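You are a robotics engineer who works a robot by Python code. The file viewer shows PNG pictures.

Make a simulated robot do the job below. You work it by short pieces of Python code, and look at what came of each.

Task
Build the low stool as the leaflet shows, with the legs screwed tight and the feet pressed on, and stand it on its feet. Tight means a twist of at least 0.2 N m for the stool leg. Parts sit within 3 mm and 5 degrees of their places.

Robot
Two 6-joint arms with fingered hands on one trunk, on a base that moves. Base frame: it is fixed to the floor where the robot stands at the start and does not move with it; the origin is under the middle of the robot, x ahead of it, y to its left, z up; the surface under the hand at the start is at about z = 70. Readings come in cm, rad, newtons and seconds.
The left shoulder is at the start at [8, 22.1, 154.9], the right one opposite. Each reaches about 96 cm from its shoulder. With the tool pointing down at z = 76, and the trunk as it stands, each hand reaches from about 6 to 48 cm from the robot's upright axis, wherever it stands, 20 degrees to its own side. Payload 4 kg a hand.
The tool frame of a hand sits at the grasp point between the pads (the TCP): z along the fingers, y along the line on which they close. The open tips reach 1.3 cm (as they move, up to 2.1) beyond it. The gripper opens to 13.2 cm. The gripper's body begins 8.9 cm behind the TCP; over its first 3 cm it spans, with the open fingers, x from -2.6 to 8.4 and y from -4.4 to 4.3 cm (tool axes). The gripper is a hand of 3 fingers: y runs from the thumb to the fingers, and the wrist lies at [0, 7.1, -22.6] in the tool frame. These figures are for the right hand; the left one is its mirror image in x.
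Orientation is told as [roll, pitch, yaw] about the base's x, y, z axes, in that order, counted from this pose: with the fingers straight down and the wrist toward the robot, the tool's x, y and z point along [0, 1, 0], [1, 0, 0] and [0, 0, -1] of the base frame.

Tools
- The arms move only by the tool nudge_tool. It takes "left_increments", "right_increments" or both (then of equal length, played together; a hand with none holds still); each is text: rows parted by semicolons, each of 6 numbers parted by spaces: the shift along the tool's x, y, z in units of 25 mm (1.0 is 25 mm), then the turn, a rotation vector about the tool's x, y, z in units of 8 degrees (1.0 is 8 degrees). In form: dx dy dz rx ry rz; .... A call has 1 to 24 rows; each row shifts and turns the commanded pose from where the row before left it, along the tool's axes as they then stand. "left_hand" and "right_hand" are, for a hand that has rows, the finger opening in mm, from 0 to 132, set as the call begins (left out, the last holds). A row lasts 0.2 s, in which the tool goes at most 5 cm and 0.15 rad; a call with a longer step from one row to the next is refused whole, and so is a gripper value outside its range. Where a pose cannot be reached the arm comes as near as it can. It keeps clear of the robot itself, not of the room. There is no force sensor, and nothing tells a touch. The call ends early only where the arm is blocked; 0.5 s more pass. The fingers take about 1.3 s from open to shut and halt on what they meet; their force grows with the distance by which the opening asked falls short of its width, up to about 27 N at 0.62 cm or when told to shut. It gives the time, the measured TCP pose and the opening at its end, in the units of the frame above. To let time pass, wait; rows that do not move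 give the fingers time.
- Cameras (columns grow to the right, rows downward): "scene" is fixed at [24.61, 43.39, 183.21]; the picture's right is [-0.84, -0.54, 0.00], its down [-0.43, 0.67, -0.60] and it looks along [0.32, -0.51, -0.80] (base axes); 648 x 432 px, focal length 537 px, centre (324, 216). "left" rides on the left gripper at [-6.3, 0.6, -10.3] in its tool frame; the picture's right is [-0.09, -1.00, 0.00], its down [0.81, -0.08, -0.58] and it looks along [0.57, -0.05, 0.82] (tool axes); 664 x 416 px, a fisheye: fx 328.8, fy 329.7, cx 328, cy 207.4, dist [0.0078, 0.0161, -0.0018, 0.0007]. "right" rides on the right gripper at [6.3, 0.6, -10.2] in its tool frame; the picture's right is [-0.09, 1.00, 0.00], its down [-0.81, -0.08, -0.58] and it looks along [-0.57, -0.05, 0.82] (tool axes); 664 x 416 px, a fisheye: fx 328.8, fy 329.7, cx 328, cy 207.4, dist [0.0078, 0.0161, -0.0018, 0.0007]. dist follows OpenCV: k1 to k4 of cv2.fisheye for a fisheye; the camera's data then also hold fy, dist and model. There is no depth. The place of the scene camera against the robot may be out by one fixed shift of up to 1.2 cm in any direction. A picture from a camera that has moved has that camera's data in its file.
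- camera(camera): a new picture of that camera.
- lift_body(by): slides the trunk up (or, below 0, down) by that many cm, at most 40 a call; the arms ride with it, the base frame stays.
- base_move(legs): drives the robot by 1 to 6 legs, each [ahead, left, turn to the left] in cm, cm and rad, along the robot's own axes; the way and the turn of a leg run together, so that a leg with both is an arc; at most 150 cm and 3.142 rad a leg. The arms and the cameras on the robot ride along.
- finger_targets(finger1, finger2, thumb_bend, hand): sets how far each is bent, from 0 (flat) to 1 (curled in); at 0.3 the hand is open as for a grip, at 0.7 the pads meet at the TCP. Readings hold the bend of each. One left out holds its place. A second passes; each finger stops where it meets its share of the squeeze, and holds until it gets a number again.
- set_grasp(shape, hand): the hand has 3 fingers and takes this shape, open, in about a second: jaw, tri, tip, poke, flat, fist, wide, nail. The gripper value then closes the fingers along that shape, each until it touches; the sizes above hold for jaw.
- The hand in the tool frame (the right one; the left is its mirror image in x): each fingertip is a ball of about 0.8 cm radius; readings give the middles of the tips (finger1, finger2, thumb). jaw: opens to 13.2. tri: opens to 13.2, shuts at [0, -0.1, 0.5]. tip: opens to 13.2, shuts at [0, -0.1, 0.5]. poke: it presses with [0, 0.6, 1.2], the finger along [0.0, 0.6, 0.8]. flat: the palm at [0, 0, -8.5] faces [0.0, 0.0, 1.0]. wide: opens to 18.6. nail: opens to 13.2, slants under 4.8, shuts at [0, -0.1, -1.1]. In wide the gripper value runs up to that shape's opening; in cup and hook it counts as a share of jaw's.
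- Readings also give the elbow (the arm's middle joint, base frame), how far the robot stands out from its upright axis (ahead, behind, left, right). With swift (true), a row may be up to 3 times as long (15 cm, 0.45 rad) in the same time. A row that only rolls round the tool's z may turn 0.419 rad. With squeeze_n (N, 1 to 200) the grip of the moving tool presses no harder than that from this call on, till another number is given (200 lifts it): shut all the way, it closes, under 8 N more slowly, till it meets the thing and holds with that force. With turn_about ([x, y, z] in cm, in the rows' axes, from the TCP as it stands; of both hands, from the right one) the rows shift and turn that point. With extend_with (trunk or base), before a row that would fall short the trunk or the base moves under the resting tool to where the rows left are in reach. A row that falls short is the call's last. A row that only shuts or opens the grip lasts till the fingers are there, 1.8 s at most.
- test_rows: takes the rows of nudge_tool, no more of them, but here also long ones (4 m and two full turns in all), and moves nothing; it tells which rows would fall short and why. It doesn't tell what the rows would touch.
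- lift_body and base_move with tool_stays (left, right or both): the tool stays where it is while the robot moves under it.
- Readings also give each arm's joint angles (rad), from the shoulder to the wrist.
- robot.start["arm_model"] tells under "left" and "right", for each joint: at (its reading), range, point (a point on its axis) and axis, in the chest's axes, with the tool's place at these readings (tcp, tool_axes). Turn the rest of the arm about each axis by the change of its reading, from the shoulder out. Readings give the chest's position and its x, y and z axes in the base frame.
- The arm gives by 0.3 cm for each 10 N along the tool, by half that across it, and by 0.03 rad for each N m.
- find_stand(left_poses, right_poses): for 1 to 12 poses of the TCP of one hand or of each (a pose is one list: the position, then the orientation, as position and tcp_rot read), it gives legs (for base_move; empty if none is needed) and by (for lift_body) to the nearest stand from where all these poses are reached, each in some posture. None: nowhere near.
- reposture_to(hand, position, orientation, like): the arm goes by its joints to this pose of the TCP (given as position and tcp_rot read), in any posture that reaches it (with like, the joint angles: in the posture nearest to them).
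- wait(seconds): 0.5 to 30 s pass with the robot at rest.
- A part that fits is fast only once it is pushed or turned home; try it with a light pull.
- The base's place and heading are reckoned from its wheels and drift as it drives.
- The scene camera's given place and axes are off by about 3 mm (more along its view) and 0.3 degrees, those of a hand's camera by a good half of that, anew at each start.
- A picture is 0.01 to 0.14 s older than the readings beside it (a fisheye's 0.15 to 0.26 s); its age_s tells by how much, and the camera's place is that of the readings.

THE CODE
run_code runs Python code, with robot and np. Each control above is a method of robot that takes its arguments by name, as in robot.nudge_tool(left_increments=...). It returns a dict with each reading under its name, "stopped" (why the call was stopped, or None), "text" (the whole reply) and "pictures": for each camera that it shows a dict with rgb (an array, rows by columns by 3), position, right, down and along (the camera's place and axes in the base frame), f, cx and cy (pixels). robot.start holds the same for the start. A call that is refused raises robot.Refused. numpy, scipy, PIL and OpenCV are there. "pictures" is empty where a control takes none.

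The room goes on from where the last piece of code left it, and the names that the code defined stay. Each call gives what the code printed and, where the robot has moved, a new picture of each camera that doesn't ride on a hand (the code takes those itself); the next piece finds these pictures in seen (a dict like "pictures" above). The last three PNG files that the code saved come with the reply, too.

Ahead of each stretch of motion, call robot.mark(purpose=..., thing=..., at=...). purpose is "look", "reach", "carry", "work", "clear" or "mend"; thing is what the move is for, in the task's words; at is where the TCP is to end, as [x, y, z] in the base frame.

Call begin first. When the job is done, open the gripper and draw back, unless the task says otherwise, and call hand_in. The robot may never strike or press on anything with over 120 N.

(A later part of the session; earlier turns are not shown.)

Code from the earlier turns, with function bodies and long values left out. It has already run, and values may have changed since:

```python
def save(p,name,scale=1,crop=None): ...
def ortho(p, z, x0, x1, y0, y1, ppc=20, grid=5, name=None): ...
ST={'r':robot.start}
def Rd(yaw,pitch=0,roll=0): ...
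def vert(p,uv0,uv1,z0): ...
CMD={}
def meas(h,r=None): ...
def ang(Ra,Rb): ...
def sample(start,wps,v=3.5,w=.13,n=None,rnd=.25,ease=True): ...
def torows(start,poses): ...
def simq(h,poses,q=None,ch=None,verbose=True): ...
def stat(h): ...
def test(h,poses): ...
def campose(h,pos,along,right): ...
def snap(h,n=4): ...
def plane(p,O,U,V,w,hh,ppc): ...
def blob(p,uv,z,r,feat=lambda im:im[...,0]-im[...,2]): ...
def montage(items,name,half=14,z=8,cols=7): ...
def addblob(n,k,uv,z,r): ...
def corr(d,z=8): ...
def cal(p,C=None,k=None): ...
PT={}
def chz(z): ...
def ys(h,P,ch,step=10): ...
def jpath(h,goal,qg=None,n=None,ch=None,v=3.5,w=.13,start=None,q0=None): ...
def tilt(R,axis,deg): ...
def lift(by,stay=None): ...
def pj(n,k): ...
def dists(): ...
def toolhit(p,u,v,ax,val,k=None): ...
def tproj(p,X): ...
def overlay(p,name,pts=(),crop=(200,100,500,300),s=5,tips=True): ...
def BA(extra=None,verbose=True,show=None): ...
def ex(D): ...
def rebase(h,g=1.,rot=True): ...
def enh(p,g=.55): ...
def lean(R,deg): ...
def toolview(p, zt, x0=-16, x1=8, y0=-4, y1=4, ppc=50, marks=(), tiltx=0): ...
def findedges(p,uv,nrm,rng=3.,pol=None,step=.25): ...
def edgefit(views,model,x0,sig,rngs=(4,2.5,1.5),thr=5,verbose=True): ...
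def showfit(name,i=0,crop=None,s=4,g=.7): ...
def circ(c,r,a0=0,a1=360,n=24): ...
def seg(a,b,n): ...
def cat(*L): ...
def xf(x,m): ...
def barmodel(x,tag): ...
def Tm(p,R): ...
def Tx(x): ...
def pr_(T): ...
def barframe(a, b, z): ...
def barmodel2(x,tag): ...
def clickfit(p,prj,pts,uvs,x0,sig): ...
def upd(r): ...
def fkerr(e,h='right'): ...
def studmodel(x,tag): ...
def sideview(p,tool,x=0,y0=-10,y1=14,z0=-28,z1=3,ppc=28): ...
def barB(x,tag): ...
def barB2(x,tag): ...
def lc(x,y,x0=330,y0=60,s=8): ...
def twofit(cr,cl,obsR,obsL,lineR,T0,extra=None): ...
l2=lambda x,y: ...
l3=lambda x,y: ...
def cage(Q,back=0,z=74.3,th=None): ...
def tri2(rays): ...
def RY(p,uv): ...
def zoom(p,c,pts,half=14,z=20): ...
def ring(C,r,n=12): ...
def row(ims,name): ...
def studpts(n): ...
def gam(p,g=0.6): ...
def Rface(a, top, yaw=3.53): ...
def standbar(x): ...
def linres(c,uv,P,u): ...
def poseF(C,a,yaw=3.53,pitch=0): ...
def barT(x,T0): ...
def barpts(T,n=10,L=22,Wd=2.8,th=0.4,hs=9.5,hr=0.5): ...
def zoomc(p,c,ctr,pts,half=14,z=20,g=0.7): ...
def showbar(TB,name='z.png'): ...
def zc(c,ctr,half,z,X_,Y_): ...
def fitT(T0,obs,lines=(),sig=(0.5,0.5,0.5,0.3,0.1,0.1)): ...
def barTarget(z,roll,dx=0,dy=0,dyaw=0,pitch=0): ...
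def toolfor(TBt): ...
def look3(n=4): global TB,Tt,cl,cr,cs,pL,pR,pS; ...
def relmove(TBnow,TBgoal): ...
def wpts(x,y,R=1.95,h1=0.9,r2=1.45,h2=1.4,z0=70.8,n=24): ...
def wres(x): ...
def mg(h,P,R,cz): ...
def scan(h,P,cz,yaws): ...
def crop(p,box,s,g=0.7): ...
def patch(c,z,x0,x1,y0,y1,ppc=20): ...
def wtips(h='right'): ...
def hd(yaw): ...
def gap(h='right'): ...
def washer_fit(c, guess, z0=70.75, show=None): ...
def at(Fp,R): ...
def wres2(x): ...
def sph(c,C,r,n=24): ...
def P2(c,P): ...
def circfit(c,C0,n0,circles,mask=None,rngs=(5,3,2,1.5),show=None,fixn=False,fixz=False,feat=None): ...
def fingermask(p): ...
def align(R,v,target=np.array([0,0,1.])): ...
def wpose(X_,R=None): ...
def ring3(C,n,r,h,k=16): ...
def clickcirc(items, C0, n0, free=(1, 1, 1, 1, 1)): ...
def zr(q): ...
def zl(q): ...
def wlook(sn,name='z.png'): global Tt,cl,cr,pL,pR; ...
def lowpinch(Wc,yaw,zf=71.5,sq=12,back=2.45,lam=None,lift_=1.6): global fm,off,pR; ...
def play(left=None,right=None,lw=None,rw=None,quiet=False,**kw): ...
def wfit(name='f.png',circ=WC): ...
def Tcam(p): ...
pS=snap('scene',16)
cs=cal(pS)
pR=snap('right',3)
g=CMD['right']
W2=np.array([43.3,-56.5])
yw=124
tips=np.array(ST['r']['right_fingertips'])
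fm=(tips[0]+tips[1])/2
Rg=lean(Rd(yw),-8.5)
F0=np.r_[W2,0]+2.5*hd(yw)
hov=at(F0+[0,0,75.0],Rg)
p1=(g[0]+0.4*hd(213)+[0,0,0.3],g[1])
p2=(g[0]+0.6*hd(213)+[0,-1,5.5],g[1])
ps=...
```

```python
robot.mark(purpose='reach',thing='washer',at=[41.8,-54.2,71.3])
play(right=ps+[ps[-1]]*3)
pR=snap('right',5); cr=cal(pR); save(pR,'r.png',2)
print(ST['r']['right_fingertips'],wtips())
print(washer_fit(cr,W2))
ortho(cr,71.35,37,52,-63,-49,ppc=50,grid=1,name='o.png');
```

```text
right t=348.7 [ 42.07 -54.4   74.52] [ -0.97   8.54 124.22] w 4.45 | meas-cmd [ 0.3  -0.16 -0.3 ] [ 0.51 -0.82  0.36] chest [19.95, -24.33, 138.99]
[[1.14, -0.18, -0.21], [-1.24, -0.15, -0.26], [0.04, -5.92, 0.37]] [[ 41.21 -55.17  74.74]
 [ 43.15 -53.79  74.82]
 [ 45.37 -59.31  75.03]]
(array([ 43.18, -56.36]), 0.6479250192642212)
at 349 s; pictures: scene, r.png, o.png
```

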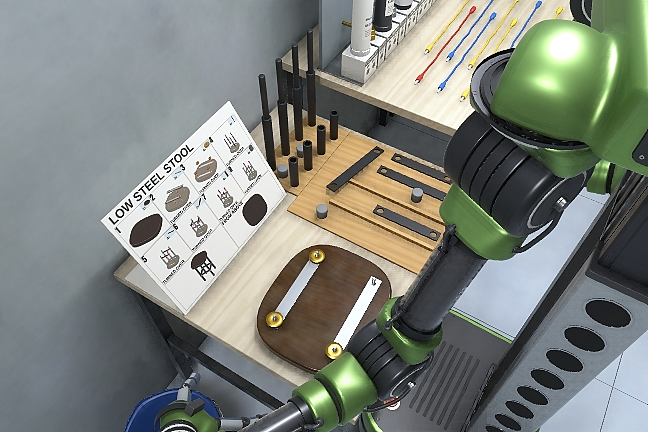

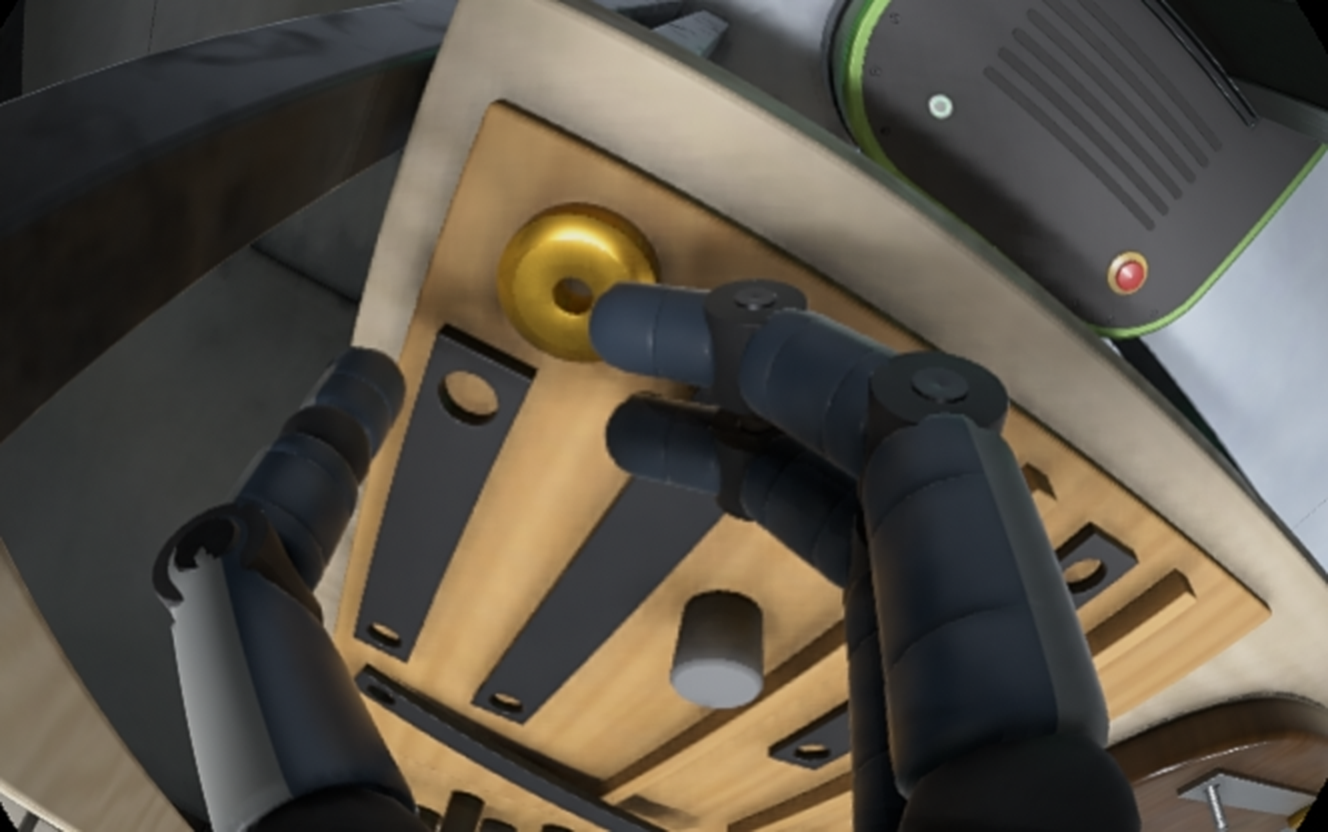

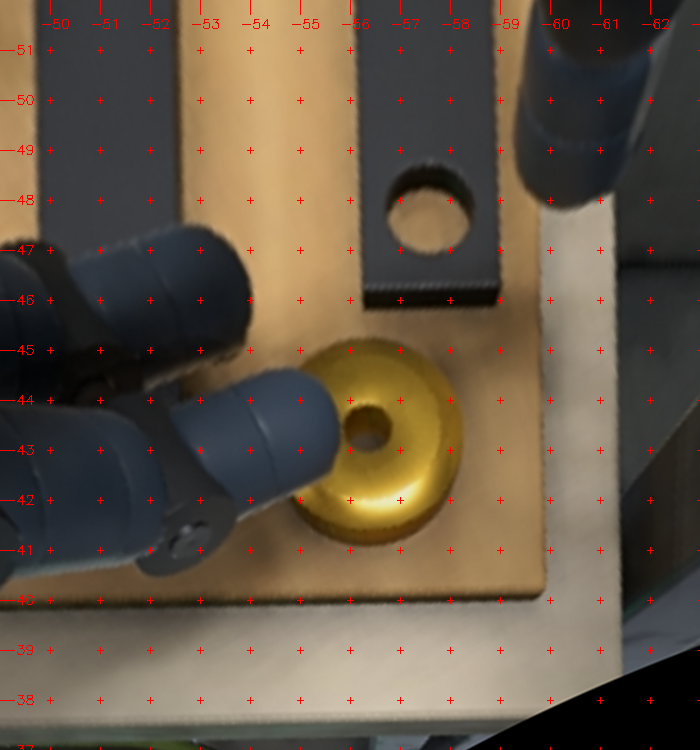

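```python
lowpinch(np.array([43.2,-56.4]),127,back=2.5,lam=-8.5)
```

```text
right t=351.1 [ 41.74 -54.14  71.19] [ -0.06   8.77 127.14] w 4.39 | meas-cmd [ 0.12  0.16 -0.05] [-0.18 -0.21  0.15] chest [19.94, -24.31, 138.99]
-8.5 [[ 40.95 -55.11  71.5 ]
 [ 42.79 -53.48  71.47]
 [ 45.27 -58.87  71.73]]
right t=352.5 [ 41.99 -54.24  71.31] [ -0.23   9.05 127.02] w 3.52 | meas-cmd [0.37 0.06 0.07] [-0.31 -0.51  0.06] chest [19.95, -24.3, 138.99]
[[1.23, -0.2, -0.15], [-1.11, -0.21, -0.18], [0.01, -4.98, 0.5]] [[ 41.11 -55.12  71.48]
 [ 42.98 -53.71  71.53]
 [ 44.99 -58.23  71.6 ]] 4.821083903024299
right t=354.7 [ 41.66 -54.1   72.69] [ -0.06   8.59 127.2 ] w 2.68 | meas-cmd [ 0.04  0.2  -0.15] [-0.04 -0.1   0.21] chest [19.96, -24.32, 138.99]
[[1.16, -0.32, -0.22], [-1.17, -0.33, -0.28], [0.0, -4.12, 0.58]] 3.8847039784261552
at 355 s; pictures: scene, z.png
```

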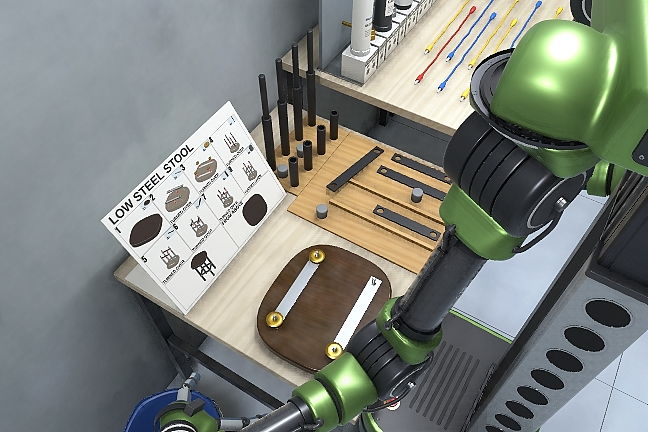

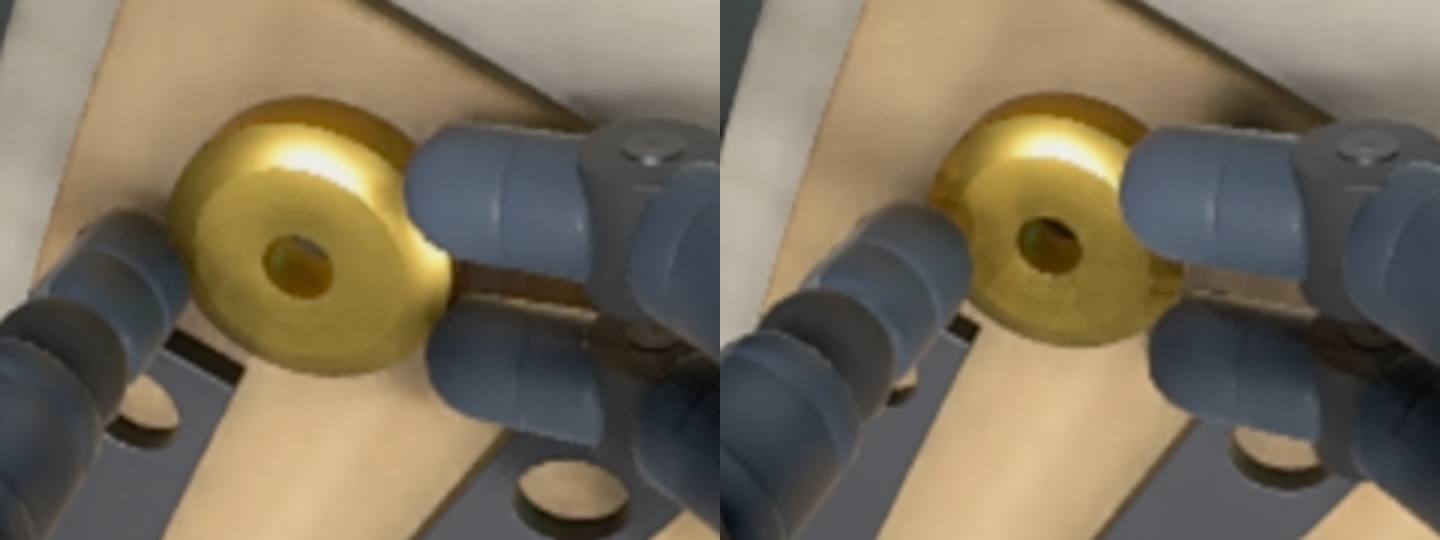

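```python
robot.mark(purpose='mend',thing='washer',at=[41.7,-54.2,71.1])
upd(robot.finger_targets(finger1=0.776,finger2=0.776,thumb_bend=0.39,hand='right'))
pR=snap('right',5); cr=cal(pR); save(pR,'r.png',2)
print(ST['r']['right_fingertips'],wtips()); stat('right')
print(washer_fit(cr,np.array([43.2,-56.4])))
```

```text
[[1.19, -0.49, -0.41], [-1.23, -0.35, -0.36], [-0.03, -6.03, 0.37]] [[ 40.97 -55.15  73.17]
 [ 42.83 -53.59  73.1 ]
 [ 45.32 -58.89  73.23]]
right t=355.7 [ 41.67 -54.1   72.69] [  0.06   8.65 127.02] w 4.25 | meas-cmd [ 0.05  0.2  -0.15] [-0.16 -0.05  0.02] chest [19.96, -24.32, 138.99]
(array([ 43.46, -55.98]), 0.7605788707733154)
at 356 s; pictures: scene, r.png
```

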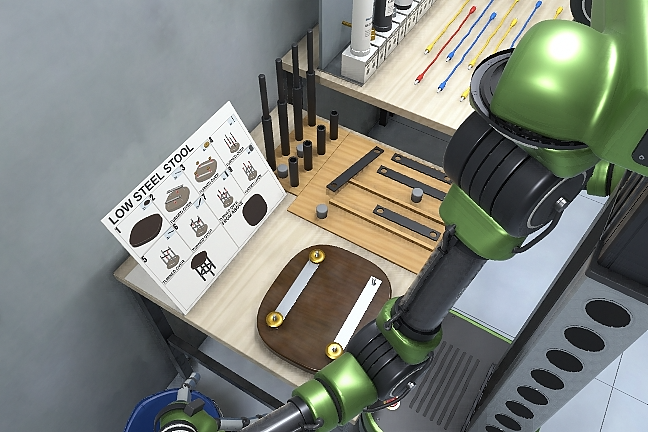

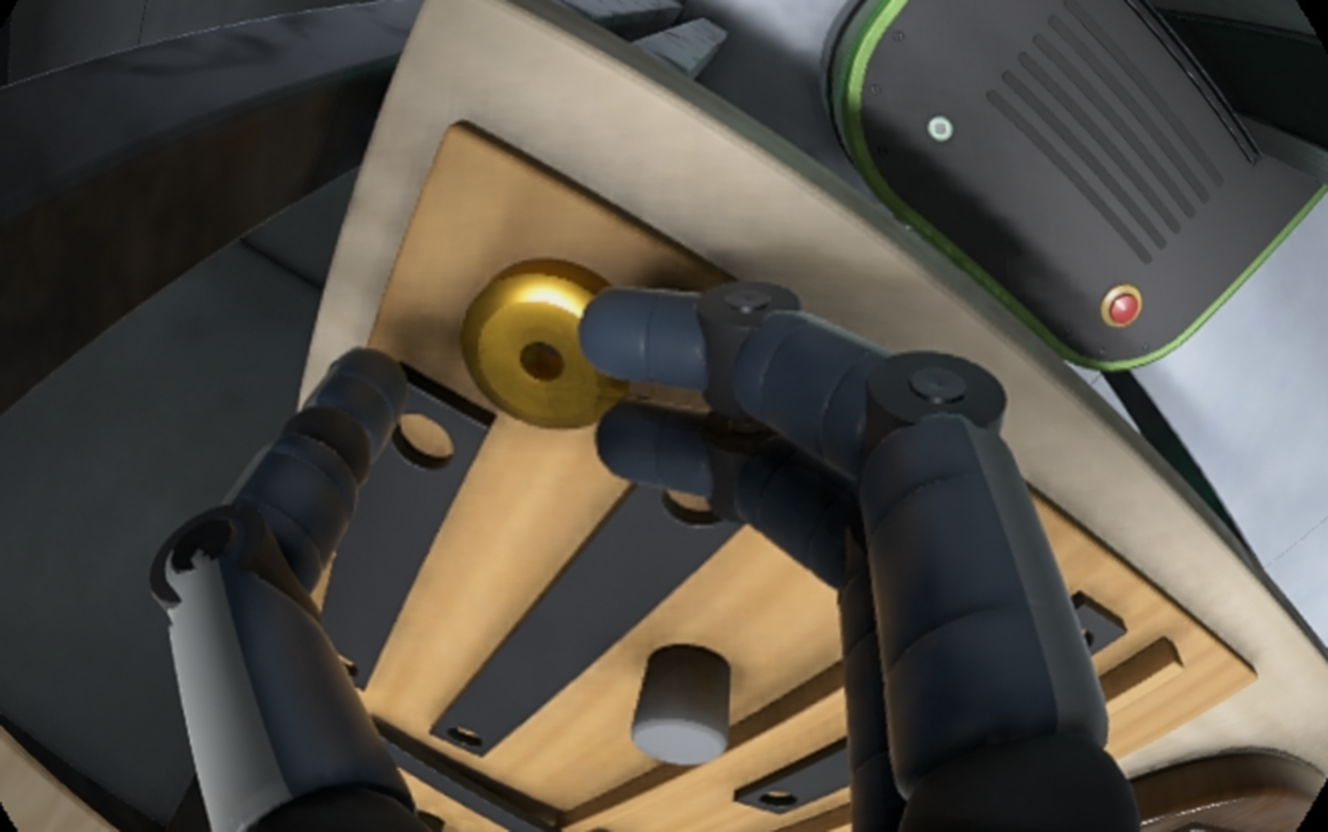

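```python
upd(robot.finger_targets(thumb_bend=0.402,hand='right'))
lowpinch(np.array([43.42,-56.08]),135,zf=71.45,back=2.45,lam=-9.6)
```

```text
right t=359.3 [ 41.61 -54.3   71.45] [  0.    11.   134.99] w 4.26 | meas-cmd [ 0.17 -0.2   0.45] [-0.99 -0.99 -0.01] chest [19.81, -24.14, 139.06]
-9.6 [[ 41.05 -55.43  71.95]
 [ 42.67 -53.62  71.87]
 [ 45.79 -58.41  72.09]]
right t=360.8 [ 41.66 -54.25  71.26] [ -0.17  10.6  134.99] w 4.71 | meas-cmd [ 0.22 -0.15  0.26] [-0.59 -0.83  0.02] chest [19.87, -24.36, 139.02]
[[1.19, -0.49, -0.41], [-1.23, -0.35, -0.36], [0.06, -6.37, 0.5]] [[ 41.11 -55.38  71.75]
 [ 42.73 -53.58  71.68]
 [ 46.11 -58.78  71.94]] 6.015457172983613
at 361 s; pictures: scene, z.png
```

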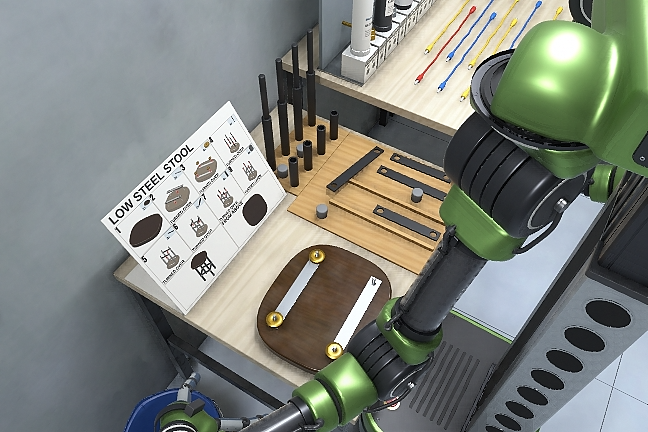

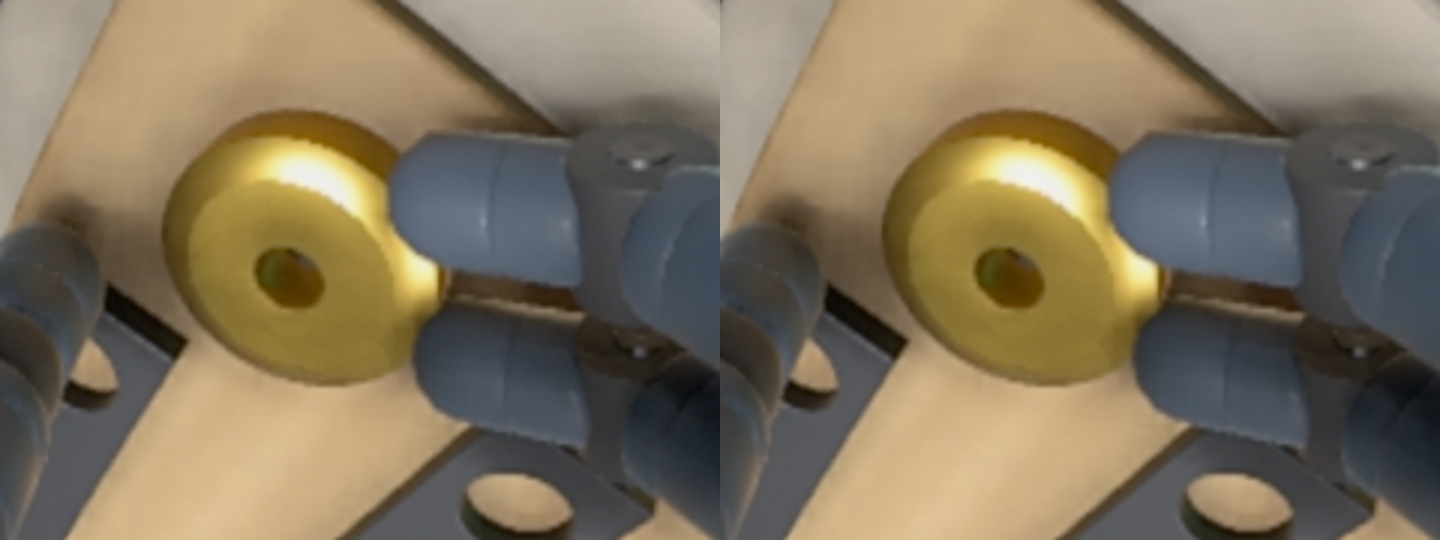

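```python
upd(robot.finger_targets(thumb_bend=0.38,hand='right'))
g=CMD['right']; up=(g[0]+[0,0,0.9],g[1])
play(right=sample(g,[up],n=2))
upd(robot.finger_targets(thumb_bend=0.425,hand='right')); print(ST['r']['right_fingertips'],gap(),wtips())
pR=snap('right',2); a=crop(pR,(160,100,400,280),3); a.save('z.png')
```

```text
right t=363.2 [ 41.65 -54.14  71.9 ] [ -0.17   9.68 134.99] w 4.47 | meas-cmd [ 0.21 -0.04 -0.  ] [ 0.06 -0.18  0.02] chest [19.95, -24.37, 139.1]
[[1.19, -0.49, -0.41], [-1.23, -0.35, -0.36], [-0.04, -5.62, 0.41]] 5.260420610559578 [[ 41.09 -55.28  72.38]
 [ 42.71 -53.47  72.32]
 [ 45.64 -58.08  72.43]]
at 364 s; pictures: scene, z.png
```

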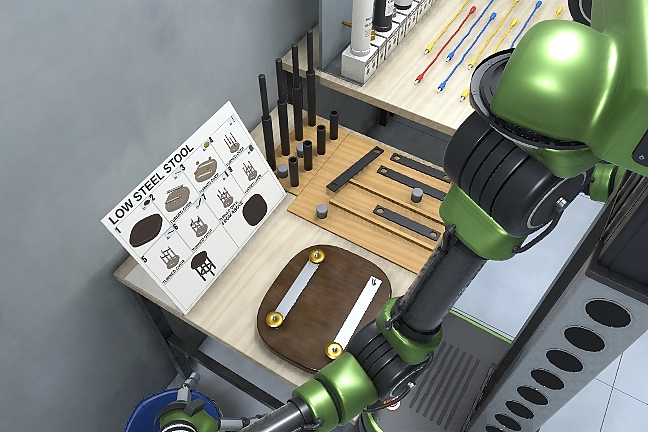

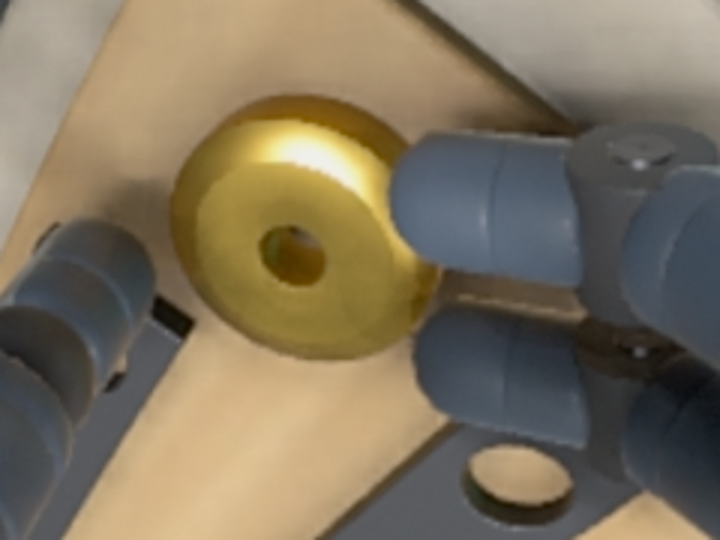

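```python
g=CMD['right']; dn=(g[0]+0.28*hd(135)+[-0.05,-0.05,-0.87],g[1])
ps=sample(g,[(dn[0]+[0,0,0.7],g[1]),dn],n=3)
play(right=ps+[ps[-1]]); print(wtips())
upd(robot.finger_targets(thumb_bend=0.58,hand='right')); stat('right'); print(ST['r']['right_fingertips'],wtips(),gap())
pR=snap('right',2); a=crop(pR,(160,100,400,280),3)
if 4.25<gap()<4.85:
    g=CMD['right']; ps=sample(g,[(g[0]+[0,0,1.6],g[1])],v=0.5); play(right=ps+[ps[-1]]*2)
    print(ST['r']['right_fingertips'],gap())
pR=snap('right',4); row([a,crop(pR,(160,100,400,280),3)],'z.png')
```

```text
right t=365.6 [ 41.34 -53.99  71.06] [ -0.17   9.68 134.99] w 3.73 | meas-cmd [ 0.15 -0.04  0.03] [ 0.06 -0.18  0.02] chest [19.95, -24.36, 139.11]
[[ 40.79 -55.13  71.54]
 [ 42.41 -53.32  71.48]
 [ 45.18 -57.84  71.59]]
right t=367.0 [ 41.32 -54.02  71.27] [ -0.23   9.91 135.1 ] w 3.27 | meas-cmd [ 0.13 -0.07  0.24] [-0.06 -0.38  0.14] chest [19.92, -24.35, 139.11]
[[1.19, -0.49, -0.41], [-1.25, -0.27, -0.32], [0.01, -4.9, 0.41]] [[ 40.77 -55.16  71.75]
 [ 42.35 -53.28  71.64]
 [ 44.78 -57.48  71.71]] 4.585959550628418
right t=368.5 [ 41.25 -54.03  72.66] [ -0.11   9.63 134.99] w 3.23 | meas-cmd [ 0.06 -0.08  0.03] [ 0.06 -0.1   0.01] chest [19.95, -24.37, 139.11]
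[[1.2, -0.32, -0.22], [-1.18, -0.27, -0.07], [0.03, -4.78, 0.46]] 4.525621504279827
at 369 s; pictures: scene, z.png
```

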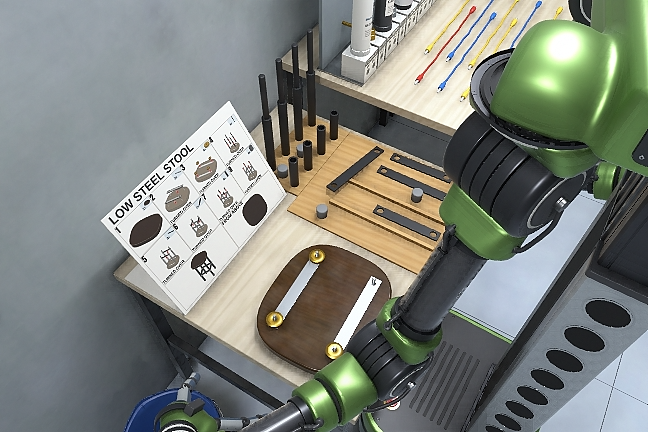

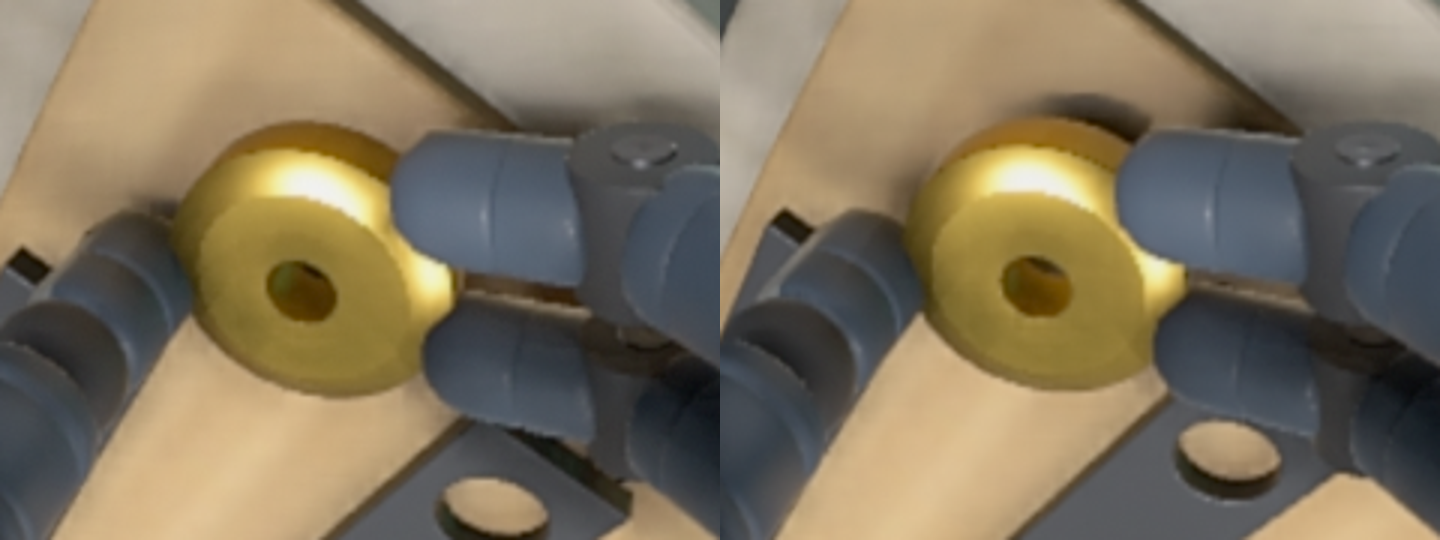

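```python
Wtool=np.array([-0.17,-2.1,1.1]); Wn=np.array([0.0,-0.06,-1.]); Wn/=np.linalg.norm(Wn)
Rp=align(Rd(203),Wn)
g=CMD['right']; tgt=wpose(PT['s1']+[0,0,0.6])
ps=sample(g,[(g[0]+[0.3,1.2,3.5],lean(Rd(134),-9)),(np.array([44.5,-40,79.5]),lean(Rd(150),-6)),(tgt[0]+[0,-3.5,2.3],Rp),tgt],v=2.4,w=0.085)
simq('right',ps); print(len(ps)); test('right',ps)
robot.mark(purpose='carry',thing='washer',at=list(map(float,tgt[0])))
play(right=ps+[ps[-1]]*3)
print(gap())
wlook('s1')
def sfit(sn,dz):
    global pS,cs
    pS=snap('scene',16); cs=cal(pS)
    C,n,res,k=circfit(cs,PT[sn]+[0,0,dz],np.array([0,0,1.]),[(0.48,1.0,0),(1.9,0.75,-1),(1.9,0,1)],None,rngs=(2,1.5,1.2,1),fixn=True,fixz=True,show='f.png'); print('scene',C-PT[sn],res,k)
sfit('s1',0.7)
```

```text
right 22 rows; err 0.01 margin (0.335, 'row', 1, 'joint', 1) max dq 0.18 q [-1.16 -0.27  1.88 -0.56 -1.08 -2.25]
22
every row is in reach
right fingertips at the last pose, as now bent (base frame): [[47.1, -18.4, 77.9], [46.1, -16.3, 77.7], [50.8, -15.6, 77.4]]
right t=374.1 [ 46.6  -17.51  77.57] [   0.17    3.21 -156.76] w 3.18 | meas-cmd [ 0.21 -0.04  0.01] [-0.25  0.14  0.23] chest [20.01, -24.3, 138.92]
4.489523916853546
washer - stud [ 0.21 -0.04  0.6 ]
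scene [ 0.31 -0.1   0.7 ] 0.31561879626492206 59
at 374 s; pictures: scene, z.png, r.png, f.png
```

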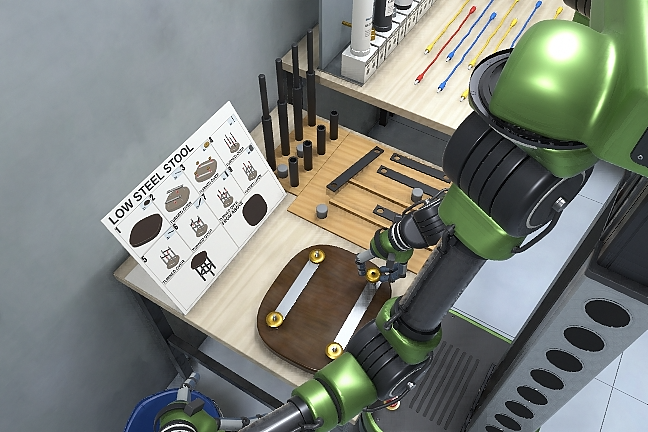

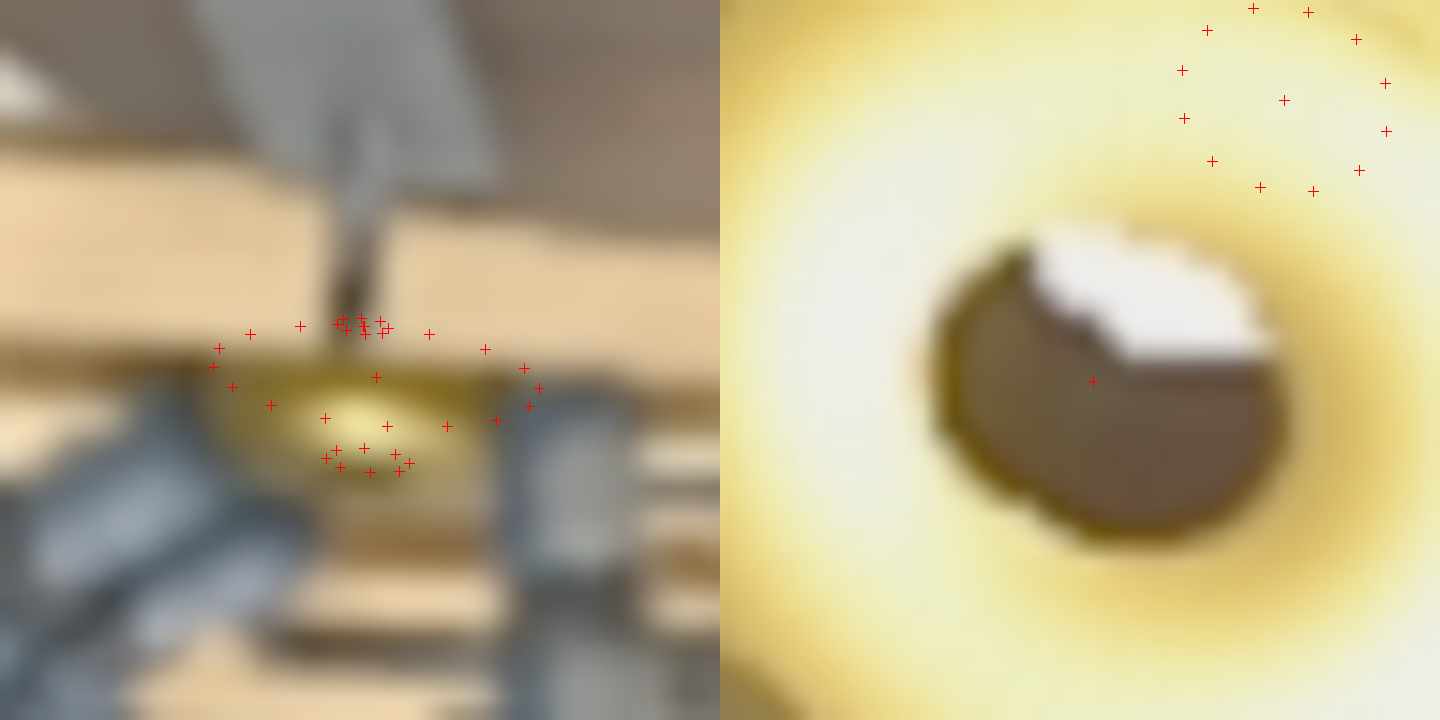

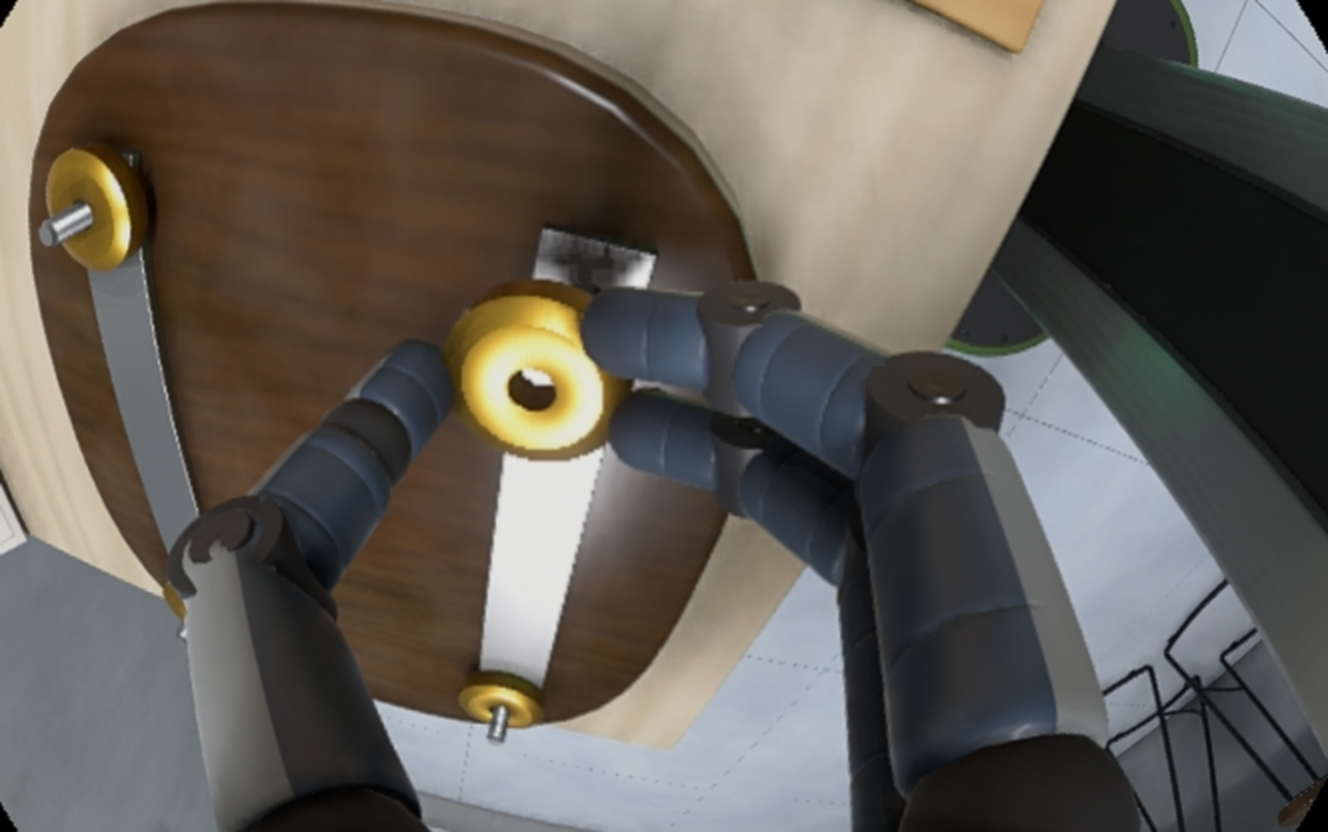

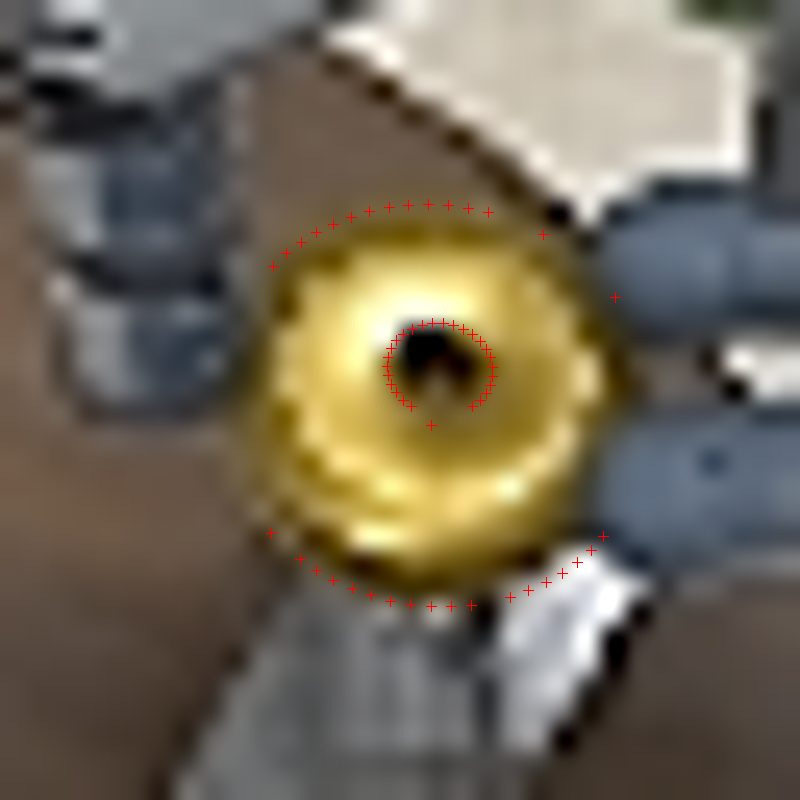

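```python
g=CMD['right']
ps=sample(g,[(g[0]+[-0.22,0.08,-0.25],g[1]),(g[0]+[-0.22,0.08,-0.6],g[1])],n=3)
play(right=ps+[ps[-1]]*2)
wlook('s1'); sfit('s1',0.1)
```

```text
right t=375.2 [ 46.17 -17.29  76.96] [   0.06    3.21 -156.76] w 3.18 | meas-cmd [ 0.   0.1 -0. ] [-0.14  0.18  0.24] chest [20.0, -24.29, 138.92]
washer - stud [-0.23  0.18 -0.01]
scene [0.05 0.23 0.1 ] 0.22285682223958417 49
at 375 s; pictures: scene, z.png, r.png, f.png
```

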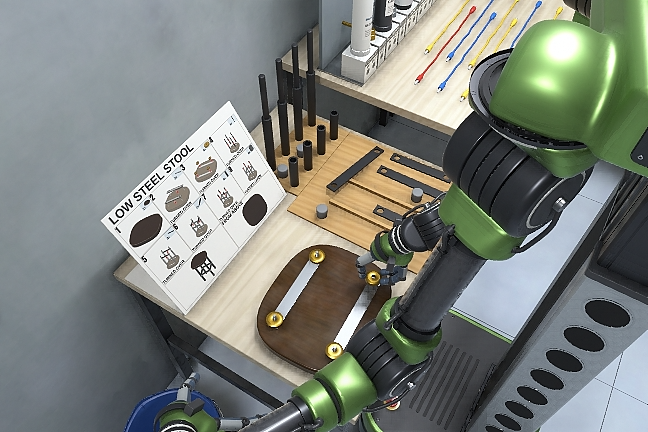

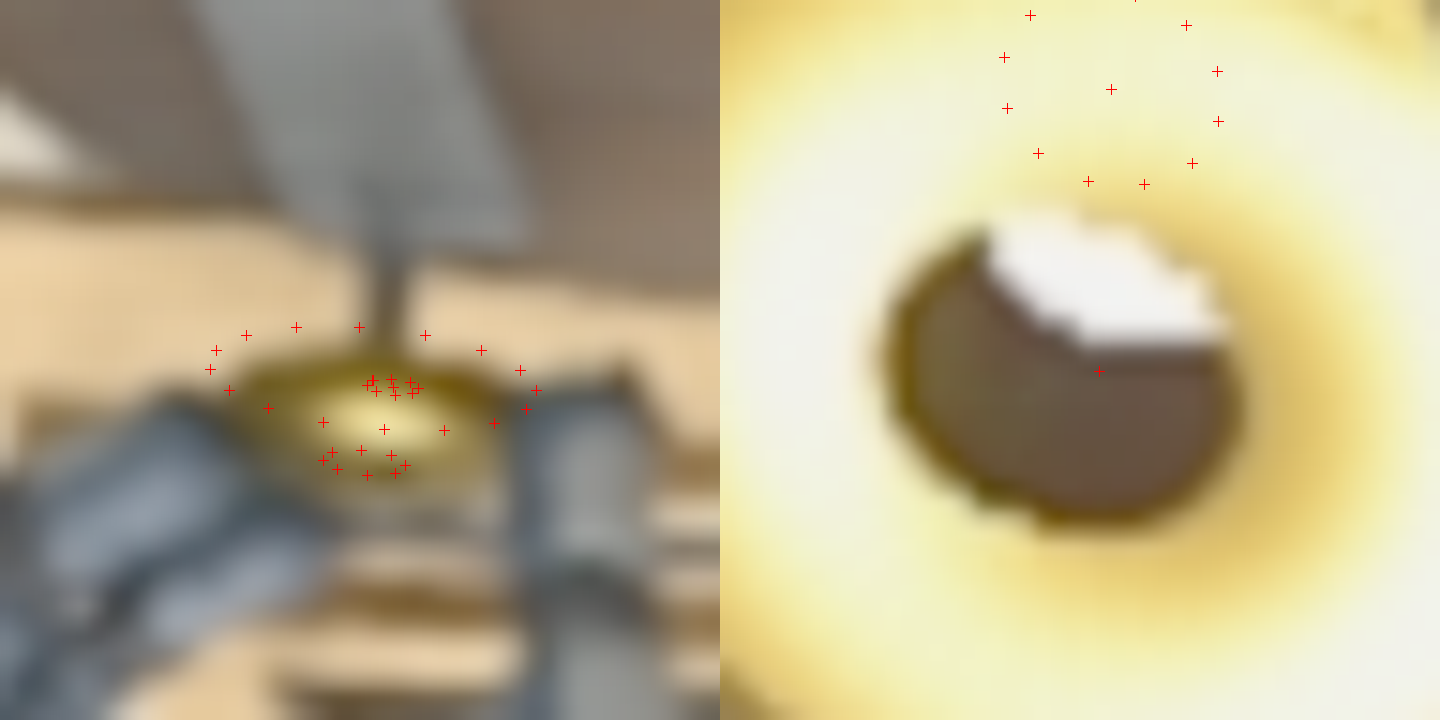

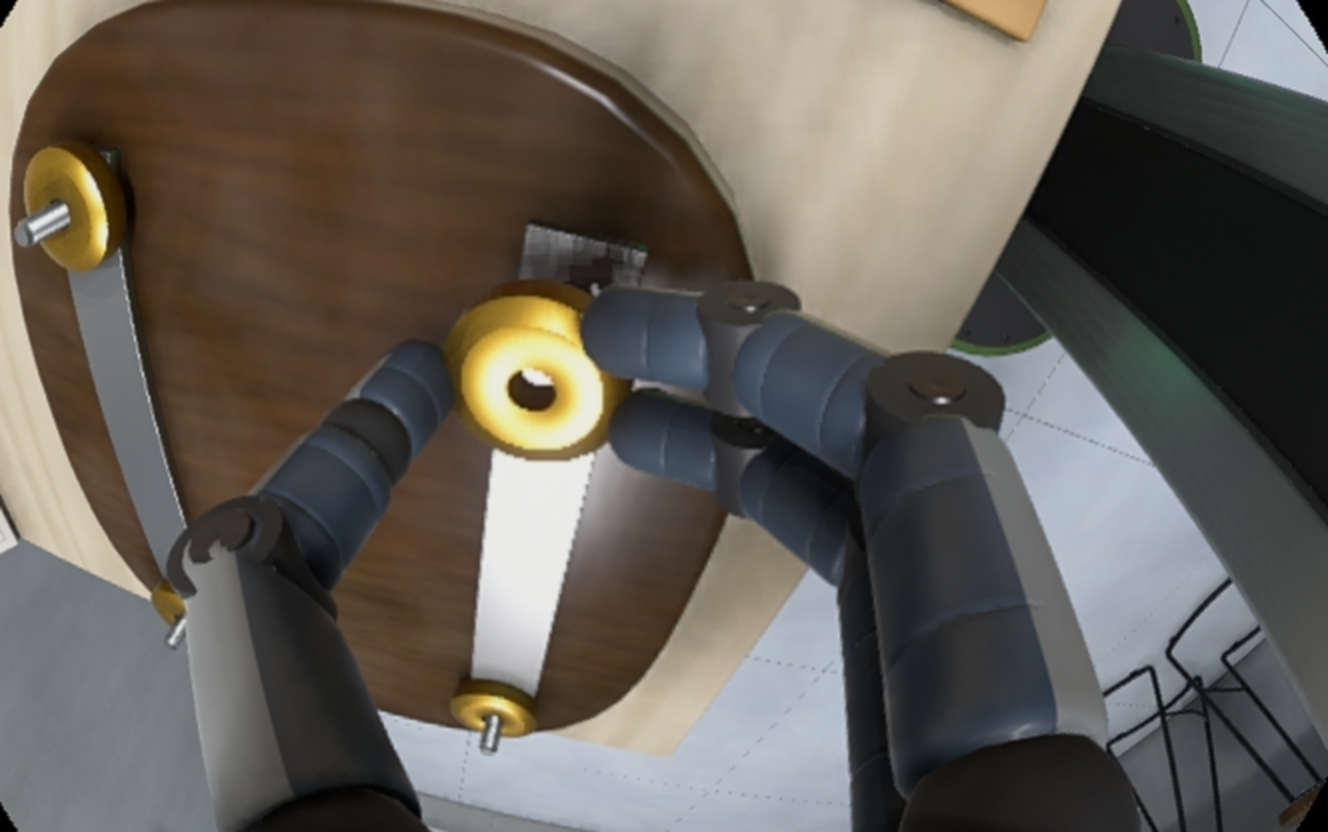

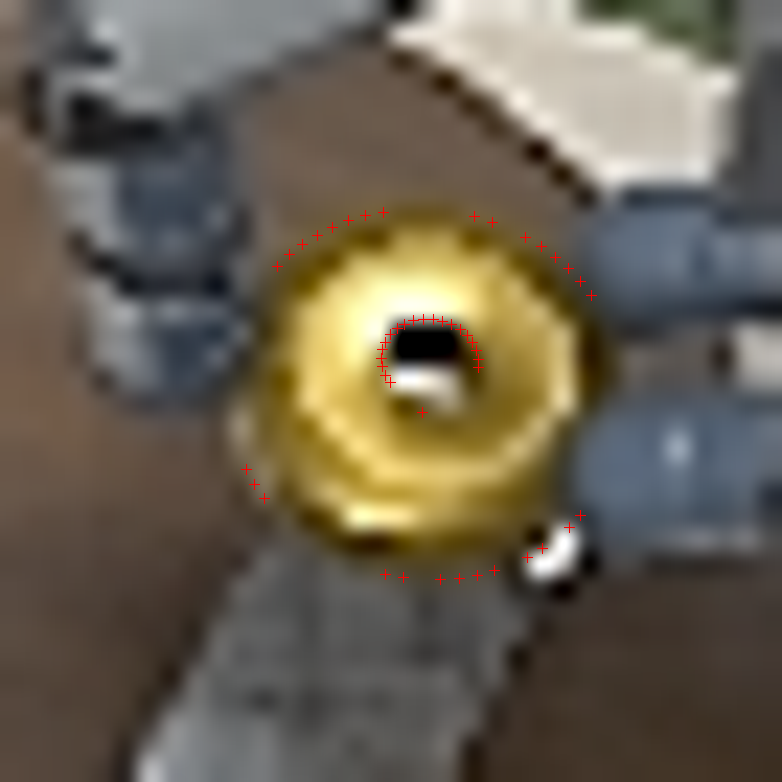

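```python
g=CMD['right']
ps=sample(g,[(g[0]+[0.03,-0.2,0],g[1])],n=1)
play(right=ps+[ps[-1]]*2)
wlook('s1'); sfit('s1',0.1)
```

```text
right t=375.9 [ 46.26 -17.37  76.74] [   0.06    3.21 -156.76] w 3.18 | meas-cmd [ 0.06  0.22 -0.22] [-0.14  0.18  0.24] chest [20.01, -24.29, 138.91]
washer - stud [-0.14  0.1  -0.23]
scene [0.01 0.13 0.1 ] 0.21389736819909977 48
at 376 s; pictures: scene, z.png, r.png, f.png
```

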